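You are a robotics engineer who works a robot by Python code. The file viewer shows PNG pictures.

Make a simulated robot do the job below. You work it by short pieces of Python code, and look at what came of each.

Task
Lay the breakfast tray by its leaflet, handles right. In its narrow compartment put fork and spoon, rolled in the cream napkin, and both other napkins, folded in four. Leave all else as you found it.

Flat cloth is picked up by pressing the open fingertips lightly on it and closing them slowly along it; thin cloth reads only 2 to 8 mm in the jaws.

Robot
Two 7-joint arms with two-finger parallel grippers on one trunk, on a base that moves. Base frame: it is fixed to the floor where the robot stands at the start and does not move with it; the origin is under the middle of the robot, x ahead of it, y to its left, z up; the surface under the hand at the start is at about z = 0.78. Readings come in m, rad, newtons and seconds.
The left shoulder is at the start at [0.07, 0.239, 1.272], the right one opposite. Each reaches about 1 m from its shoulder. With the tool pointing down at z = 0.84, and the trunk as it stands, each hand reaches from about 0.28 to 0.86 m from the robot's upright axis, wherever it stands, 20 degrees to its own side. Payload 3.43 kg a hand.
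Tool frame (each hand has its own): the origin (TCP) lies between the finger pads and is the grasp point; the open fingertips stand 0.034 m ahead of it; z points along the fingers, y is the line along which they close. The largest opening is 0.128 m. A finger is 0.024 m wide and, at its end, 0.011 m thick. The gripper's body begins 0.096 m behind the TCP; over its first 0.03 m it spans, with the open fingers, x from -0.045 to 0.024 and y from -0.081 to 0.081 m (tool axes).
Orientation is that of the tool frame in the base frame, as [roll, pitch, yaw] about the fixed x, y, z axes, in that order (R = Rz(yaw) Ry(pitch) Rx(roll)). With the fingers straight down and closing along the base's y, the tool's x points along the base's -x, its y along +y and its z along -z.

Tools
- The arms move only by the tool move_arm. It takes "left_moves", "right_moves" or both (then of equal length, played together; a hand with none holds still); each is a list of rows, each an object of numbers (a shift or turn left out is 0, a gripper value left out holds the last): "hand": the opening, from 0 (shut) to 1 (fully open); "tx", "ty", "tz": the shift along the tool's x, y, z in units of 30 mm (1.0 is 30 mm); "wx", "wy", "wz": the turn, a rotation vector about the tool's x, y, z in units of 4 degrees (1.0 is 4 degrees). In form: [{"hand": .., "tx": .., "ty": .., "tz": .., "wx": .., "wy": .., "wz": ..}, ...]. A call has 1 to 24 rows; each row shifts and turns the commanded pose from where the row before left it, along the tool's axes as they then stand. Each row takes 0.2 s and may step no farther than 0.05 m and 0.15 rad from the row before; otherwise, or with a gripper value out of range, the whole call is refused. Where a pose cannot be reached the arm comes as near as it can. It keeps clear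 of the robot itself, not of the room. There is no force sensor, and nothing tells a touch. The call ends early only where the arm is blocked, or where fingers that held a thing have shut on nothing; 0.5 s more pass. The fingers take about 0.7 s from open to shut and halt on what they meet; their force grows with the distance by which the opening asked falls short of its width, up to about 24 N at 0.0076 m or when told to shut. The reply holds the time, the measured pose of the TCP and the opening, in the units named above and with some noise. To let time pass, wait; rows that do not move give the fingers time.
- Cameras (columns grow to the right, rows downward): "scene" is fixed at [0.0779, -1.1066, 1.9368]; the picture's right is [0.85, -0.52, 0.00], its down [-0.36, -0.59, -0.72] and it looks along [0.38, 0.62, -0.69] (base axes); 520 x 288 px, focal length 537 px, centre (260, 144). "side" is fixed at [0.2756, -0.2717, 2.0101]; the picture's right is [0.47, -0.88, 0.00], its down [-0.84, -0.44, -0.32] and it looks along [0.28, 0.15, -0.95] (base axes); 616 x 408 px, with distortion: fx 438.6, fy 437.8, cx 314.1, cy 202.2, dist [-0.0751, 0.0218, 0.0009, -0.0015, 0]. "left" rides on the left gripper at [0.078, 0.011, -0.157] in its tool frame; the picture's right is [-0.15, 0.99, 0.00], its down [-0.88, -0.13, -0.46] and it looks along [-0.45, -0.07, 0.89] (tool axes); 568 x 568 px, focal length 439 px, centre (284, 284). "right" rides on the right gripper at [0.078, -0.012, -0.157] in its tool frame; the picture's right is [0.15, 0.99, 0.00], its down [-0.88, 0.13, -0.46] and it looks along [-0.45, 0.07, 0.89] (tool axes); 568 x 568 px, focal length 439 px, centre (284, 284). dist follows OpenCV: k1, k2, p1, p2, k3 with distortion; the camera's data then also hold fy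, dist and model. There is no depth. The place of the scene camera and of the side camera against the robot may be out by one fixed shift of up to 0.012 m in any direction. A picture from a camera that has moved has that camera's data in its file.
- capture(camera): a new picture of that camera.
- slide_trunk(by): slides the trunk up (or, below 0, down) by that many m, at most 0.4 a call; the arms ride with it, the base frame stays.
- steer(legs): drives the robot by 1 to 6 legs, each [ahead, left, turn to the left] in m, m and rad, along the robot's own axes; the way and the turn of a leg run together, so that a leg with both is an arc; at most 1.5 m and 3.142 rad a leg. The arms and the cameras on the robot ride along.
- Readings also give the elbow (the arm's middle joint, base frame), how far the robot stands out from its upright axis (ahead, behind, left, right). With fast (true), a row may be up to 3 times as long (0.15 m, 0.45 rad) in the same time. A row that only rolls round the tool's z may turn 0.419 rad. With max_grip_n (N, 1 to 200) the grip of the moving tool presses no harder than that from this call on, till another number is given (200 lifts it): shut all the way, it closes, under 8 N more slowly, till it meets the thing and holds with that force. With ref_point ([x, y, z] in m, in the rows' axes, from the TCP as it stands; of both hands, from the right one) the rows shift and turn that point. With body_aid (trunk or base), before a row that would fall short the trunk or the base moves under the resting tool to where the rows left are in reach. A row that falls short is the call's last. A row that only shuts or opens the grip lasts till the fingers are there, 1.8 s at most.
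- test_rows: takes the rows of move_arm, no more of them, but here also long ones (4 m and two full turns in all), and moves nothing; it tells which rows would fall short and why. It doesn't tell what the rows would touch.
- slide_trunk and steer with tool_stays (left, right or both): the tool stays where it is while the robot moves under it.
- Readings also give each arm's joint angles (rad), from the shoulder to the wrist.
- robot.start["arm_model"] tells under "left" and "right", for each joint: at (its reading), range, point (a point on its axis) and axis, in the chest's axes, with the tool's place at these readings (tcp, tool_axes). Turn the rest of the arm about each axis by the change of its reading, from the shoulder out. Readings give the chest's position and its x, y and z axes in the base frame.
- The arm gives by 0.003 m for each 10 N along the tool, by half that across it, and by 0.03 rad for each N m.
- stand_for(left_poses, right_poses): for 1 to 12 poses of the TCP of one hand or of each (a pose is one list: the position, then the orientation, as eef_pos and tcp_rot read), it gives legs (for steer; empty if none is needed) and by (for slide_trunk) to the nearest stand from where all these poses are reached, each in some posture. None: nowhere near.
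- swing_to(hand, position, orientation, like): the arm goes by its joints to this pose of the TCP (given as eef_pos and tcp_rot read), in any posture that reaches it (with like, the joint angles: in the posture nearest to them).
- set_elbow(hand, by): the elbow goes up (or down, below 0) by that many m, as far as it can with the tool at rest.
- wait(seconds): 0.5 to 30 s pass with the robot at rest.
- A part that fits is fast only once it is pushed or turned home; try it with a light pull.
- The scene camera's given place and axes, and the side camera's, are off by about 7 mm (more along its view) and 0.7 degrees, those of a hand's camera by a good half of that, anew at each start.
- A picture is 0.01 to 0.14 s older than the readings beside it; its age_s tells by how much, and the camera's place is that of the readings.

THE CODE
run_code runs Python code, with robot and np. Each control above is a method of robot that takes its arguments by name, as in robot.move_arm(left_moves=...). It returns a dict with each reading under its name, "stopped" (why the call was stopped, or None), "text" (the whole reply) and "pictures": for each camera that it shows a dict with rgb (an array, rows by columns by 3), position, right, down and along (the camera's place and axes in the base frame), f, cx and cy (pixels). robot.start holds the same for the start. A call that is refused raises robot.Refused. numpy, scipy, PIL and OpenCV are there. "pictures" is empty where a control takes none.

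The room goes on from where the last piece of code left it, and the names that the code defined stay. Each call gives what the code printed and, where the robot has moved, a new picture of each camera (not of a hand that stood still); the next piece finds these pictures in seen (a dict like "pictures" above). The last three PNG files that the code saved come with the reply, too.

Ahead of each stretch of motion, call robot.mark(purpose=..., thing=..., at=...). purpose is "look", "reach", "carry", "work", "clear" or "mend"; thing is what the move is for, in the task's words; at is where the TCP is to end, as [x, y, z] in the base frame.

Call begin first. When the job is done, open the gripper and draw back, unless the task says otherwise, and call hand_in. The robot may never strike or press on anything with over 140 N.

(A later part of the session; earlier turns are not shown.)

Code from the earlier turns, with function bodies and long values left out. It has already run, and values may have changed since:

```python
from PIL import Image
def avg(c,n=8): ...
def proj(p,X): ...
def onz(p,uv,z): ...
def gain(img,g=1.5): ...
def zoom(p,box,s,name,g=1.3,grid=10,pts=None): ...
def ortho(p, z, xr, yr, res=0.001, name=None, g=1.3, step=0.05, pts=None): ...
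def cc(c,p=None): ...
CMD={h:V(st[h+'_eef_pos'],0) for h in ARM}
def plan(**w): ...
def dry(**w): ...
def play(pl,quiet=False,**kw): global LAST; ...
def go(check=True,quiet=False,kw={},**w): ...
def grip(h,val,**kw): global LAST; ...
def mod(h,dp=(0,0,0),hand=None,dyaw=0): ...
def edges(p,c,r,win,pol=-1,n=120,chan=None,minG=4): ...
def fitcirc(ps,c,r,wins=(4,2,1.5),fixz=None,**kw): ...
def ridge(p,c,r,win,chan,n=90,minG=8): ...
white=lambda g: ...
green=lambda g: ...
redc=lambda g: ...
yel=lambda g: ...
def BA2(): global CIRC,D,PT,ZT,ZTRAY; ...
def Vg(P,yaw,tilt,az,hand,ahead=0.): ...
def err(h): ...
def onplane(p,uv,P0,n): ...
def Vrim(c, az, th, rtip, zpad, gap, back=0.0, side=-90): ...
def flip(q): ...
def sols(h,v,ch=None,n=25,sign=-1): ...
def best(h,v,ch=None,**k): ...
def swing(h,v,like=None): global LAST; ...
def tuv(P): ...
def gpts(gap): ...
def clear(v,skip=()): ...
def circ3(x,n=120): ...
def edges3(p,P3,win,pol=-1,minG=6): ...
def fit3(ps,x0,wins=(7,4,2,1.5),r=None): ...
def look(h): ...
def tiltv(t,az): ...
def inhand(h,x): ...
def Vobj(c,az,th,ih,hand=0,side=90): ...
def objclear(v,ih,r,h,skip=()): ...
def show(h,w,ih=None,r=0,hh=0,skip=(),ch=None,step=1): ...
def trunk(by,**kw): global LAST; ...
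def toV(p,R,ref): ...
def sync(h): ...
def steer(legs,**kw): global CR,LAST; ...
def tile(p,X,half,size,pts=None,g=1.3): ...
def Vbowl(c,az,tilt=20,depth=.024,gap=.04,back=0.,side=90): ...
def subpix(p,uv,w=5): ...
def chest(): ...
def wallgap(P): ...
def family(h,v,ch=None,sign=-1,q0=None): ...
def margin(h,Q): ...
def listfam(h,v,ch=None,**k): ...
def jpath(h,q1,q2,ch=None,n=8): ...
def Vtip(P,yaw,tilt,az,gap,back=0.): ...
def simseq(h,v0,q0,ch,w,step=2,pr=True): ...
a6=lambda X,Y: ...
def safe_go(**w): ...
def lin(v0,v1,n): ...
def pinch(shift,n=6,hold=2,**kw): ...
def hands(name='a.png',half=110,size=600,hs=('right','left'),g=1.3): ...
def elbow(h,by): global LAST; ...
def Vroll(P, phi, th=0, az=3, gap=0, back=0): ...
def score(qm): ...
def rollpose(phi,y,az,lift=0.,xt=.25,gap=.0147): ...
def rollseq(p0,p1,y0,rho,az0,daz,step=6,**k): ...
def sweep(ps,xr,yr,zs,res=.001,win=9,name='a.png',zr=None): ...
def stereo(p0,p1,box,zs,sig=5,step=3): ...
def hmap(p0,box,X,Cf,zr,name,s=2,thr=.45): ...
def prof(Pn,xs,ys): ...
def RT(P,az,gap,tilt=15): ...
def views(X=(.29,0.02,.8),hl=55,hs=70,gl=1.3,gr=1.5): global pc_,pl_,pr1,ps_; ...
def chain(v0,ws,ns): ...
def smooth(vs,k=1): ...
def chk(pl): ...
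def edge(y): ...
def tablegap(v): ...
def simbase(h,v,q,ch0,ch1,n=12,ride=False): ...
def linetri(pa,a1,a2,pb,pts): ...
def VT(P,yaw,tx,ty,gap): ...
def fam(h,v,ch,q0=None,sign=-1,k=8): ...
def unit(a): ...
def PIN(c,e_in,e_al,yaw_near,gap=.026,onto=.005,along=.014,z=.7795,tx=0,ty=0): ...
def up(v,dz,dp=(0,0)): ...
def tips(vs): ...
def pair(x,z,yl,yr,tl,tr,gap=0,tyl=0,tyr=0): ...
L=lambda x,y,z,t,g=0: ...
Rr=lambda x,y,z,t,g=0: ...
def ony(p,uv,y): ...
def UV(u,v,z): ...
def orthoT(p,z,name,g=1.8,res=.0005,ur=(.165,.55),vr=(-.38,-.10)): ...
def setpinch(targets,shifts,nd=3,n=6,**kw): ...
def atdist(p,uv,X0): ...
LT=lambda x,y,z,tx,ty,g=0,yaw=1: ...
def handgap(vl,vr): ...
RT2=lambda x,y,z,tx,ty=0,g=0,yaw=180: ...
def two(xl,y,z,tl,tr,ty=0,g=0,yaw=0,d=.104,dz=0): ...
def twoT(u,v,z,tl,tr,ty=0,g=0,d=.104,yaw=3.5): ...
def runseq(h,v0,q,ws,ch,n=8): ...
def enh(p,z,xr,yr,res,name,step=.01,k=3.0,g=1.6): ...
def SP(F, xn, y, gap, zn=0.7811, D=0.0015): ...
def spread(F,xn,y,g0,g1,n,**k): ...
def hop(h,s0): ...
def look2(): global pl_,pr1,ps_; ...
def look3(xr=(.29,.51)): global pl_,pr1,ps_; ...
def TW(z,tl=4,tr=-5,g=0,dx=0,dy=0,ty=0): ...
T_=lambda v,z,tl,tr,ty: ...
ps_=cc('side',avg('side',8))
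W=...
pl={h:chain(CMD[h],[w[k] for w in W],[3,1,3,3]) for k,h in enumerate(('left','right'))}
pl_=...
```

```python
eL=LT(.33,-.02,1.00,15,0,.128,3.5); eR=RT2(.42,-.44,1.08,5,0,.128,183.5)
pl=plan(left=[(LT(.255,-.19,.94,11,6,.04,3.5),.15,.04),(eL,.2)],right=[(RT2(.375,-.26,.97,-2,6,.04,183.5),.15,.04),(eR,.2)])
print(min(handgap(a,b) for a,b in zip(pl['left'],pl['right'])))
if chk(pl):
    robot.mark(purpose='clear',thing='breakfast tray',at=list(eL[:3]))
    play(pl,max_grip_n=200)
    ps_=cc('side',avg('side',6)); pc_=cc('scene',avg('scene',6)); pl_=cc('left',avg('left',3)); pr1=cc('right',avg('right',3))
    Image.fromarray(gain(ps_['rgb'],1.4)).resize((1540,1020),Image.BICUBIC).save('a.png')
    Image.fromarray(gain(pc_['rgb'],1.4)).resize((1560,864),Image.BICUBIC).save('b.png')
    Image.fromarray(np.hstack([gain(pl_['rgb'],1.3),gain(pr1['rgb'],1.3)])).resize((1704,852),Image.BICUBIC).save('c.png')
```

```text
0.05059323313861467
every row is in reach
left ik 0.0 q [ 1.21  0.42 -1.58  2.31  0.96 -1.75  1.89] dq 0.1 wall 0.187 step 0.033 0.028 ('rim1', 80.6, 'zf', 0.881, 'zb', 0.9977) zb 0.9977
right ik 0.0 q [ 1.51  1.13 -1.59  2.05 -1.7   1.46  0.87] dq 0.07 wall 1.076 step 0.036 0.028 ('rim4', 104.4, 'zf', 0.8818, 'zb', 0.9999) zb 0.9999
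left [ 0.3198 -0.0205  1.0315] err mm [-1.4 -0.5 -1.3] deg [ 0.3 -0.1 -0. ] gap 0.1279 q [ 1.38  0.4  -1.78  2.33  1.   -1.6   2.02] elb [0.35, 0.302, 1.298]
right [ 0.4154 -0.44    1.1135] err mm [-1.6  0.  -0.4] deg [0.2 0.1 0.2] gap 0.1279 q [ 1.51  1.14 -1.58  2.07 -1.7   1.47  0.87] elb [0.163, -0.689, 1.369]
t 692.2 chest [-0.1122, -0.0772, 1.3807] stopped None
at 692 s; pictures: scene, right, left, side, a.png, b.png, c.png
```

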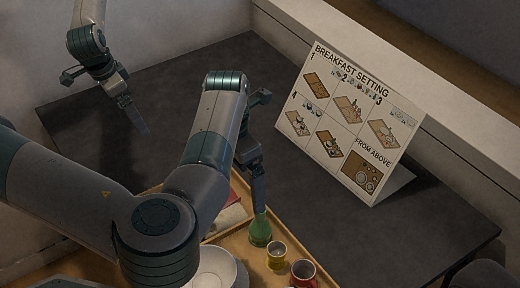

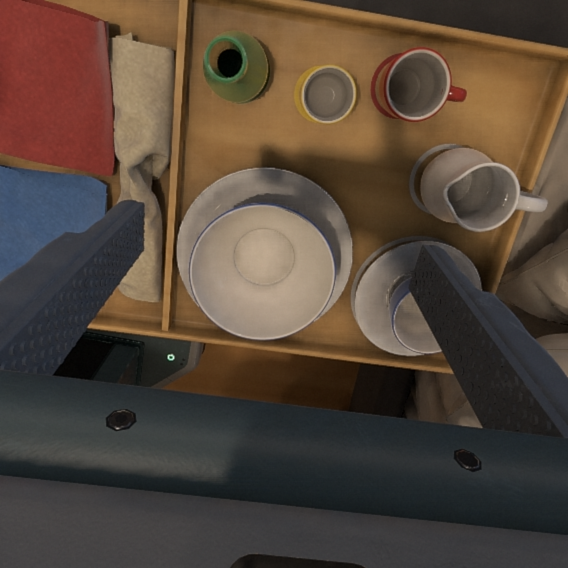

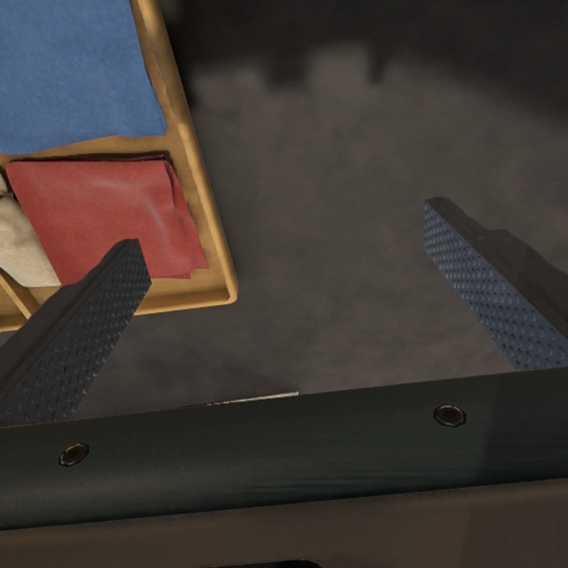

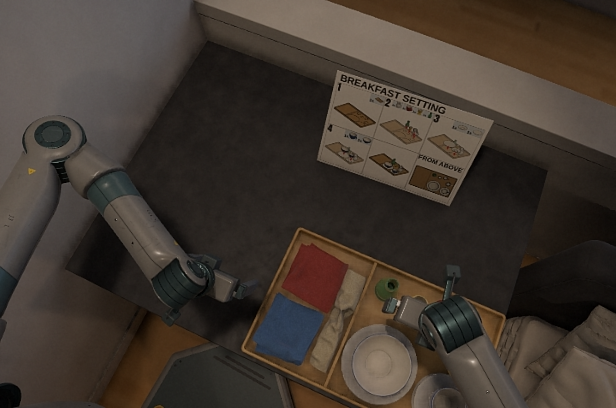

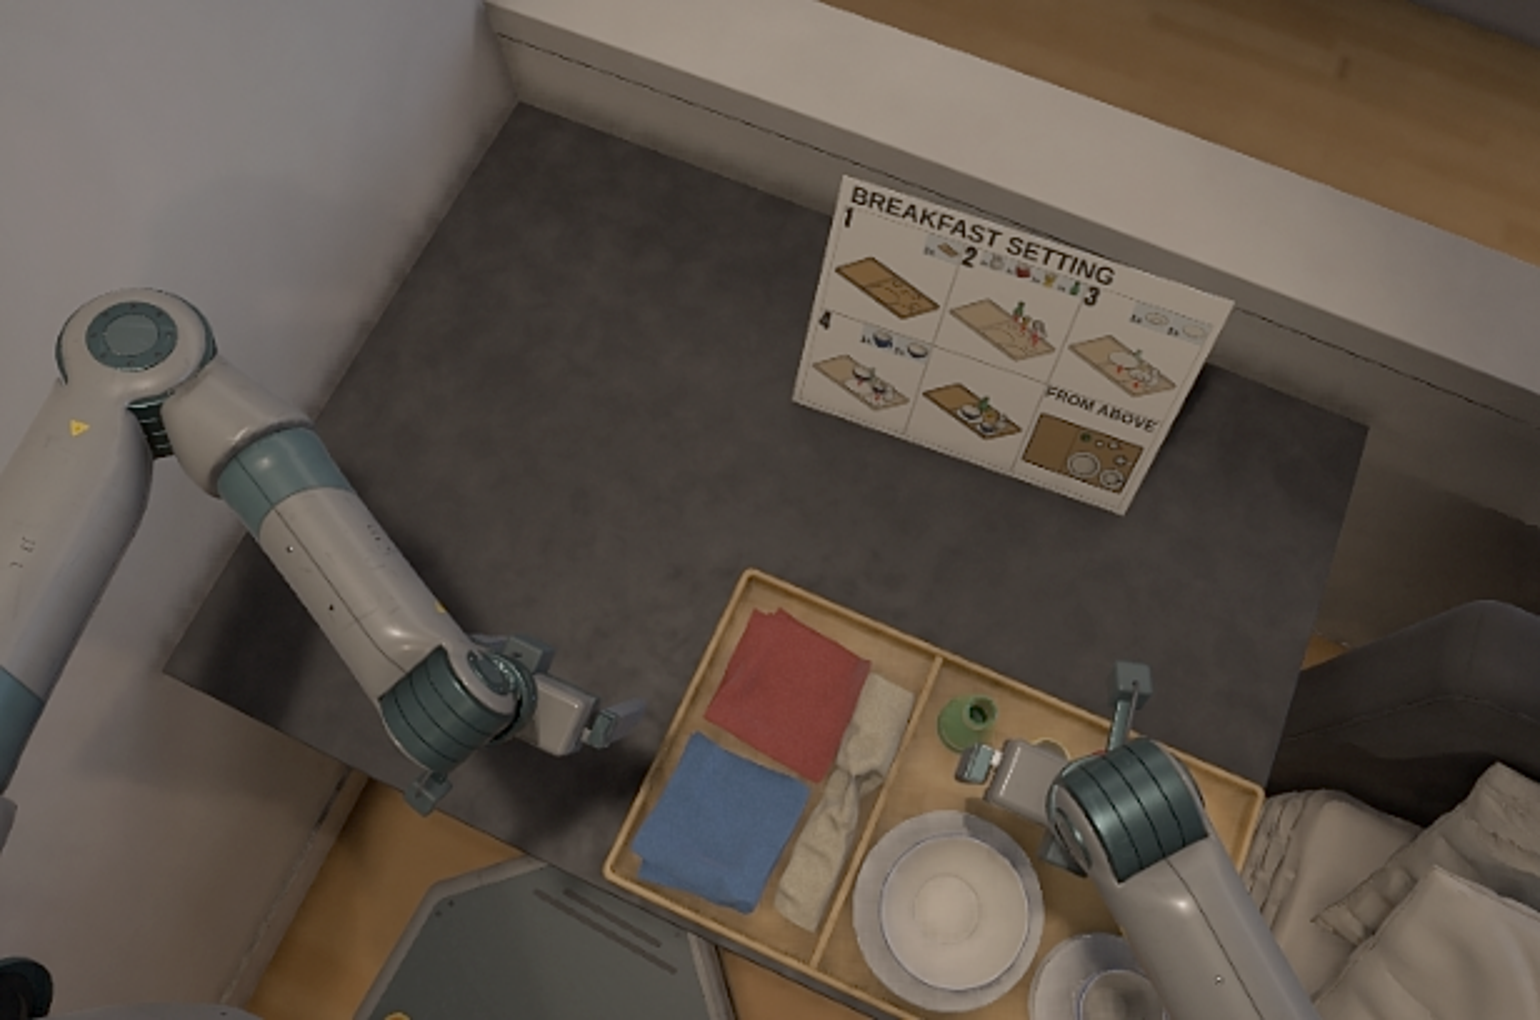

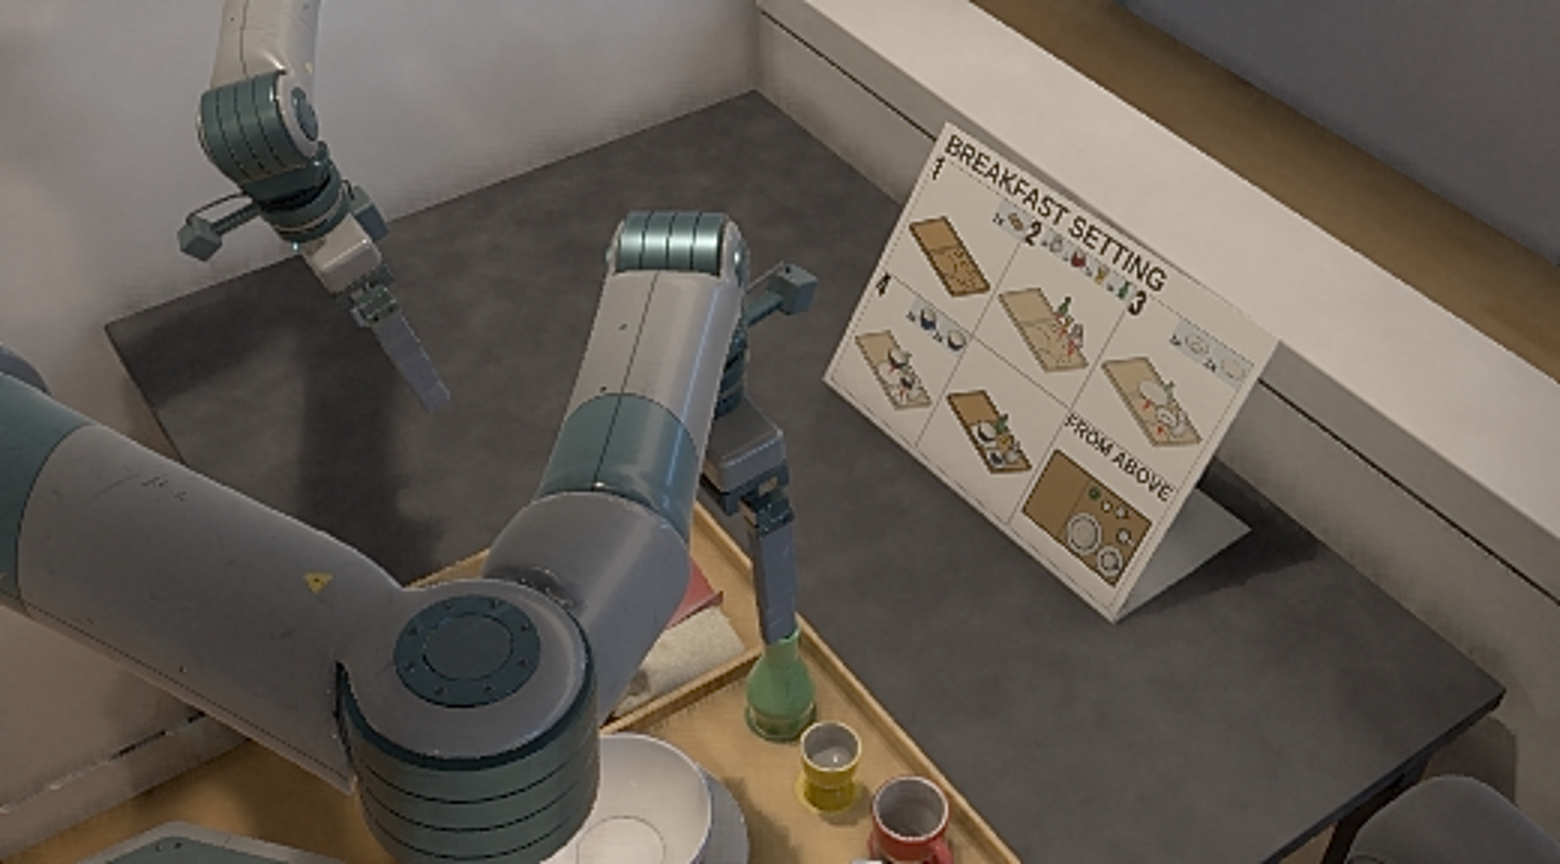

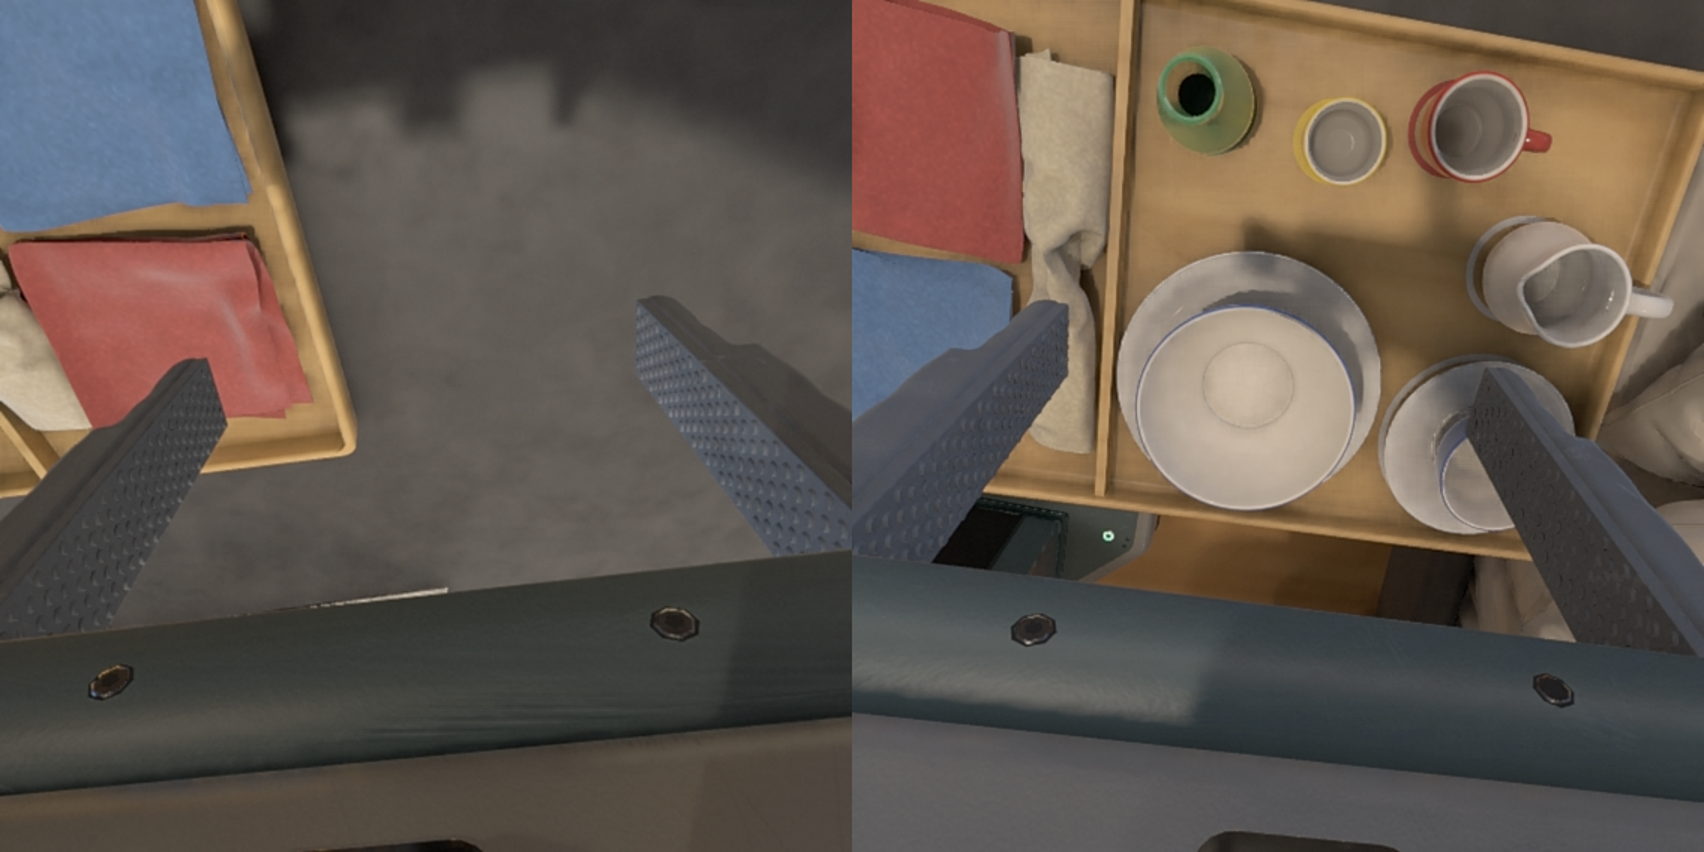

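```python
p0=cc('side',robot.start['pictures']['side']['rgb']) if False else None
s0=robot.start['pictures']['side']['rgb']; c0=robot.start['pictures']['scene']['rgb']
Image.fromarray(np.hstack([gain(s0,1.4),gain(ps_['rgb'],1.4)])).resize((1848,612),Image.BICUBIC).save('a.png')
a=orthoT(ps_,.795,None); b=orthoT(pr1,.795,None); Image.fromarray(np.hstack([a,b])).save('b.png')
ortho(pr1,.80,(.18,.58),(-.74,-.32),.0005,'c.png',1.3,.02)
```

```text
at 692 s; pictures: a.png, b.png, c.png
```

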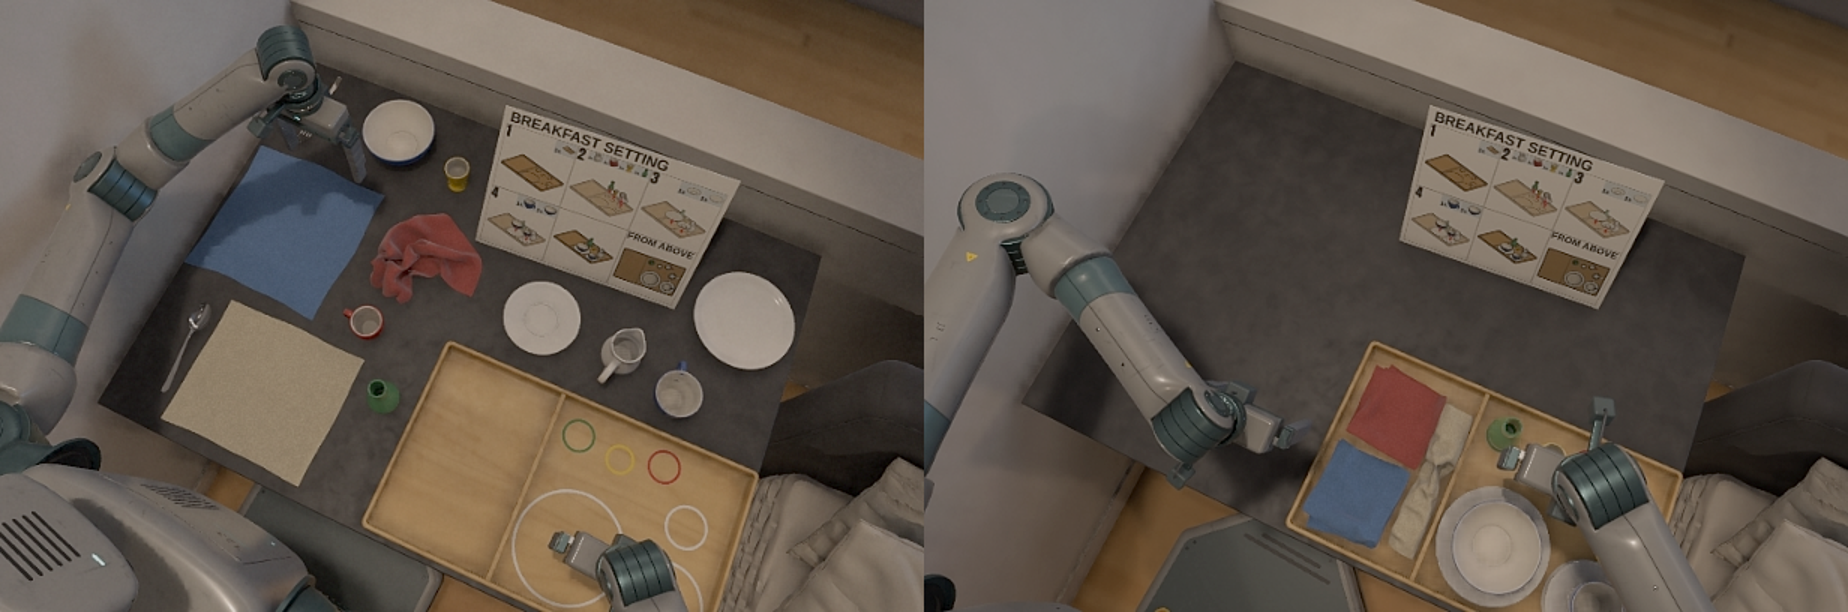

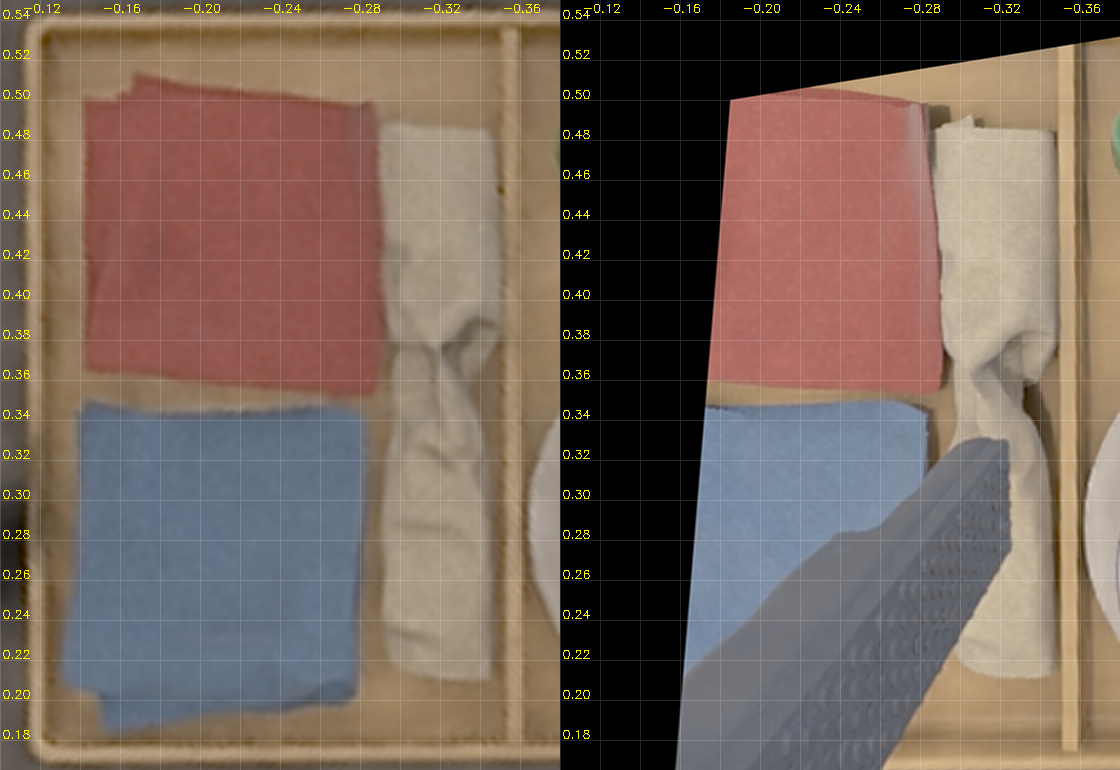

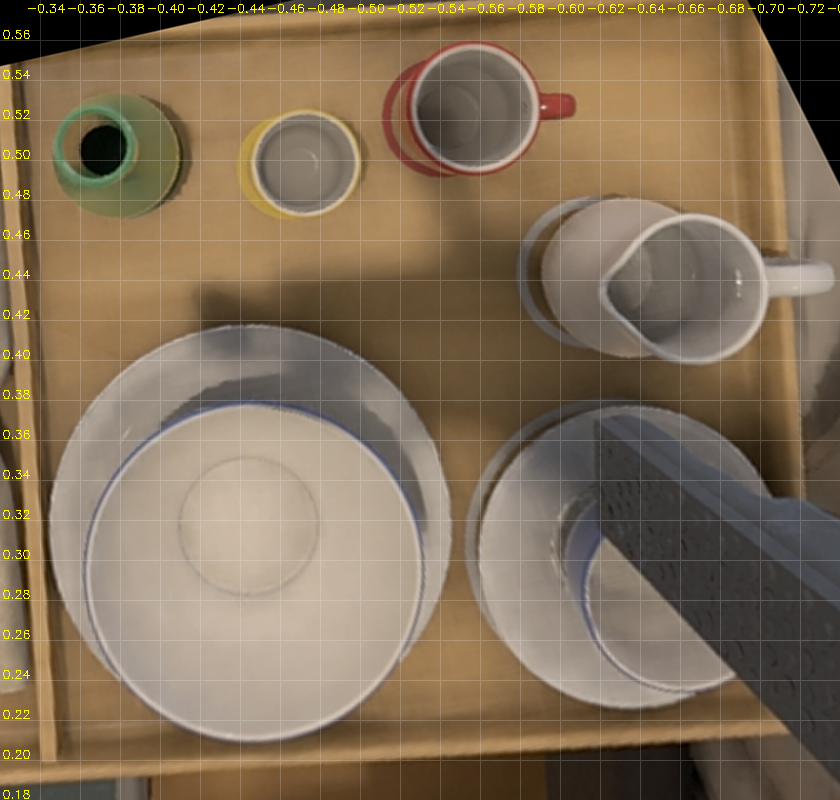

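Request:
hand_in()

```text
Handed in.
```

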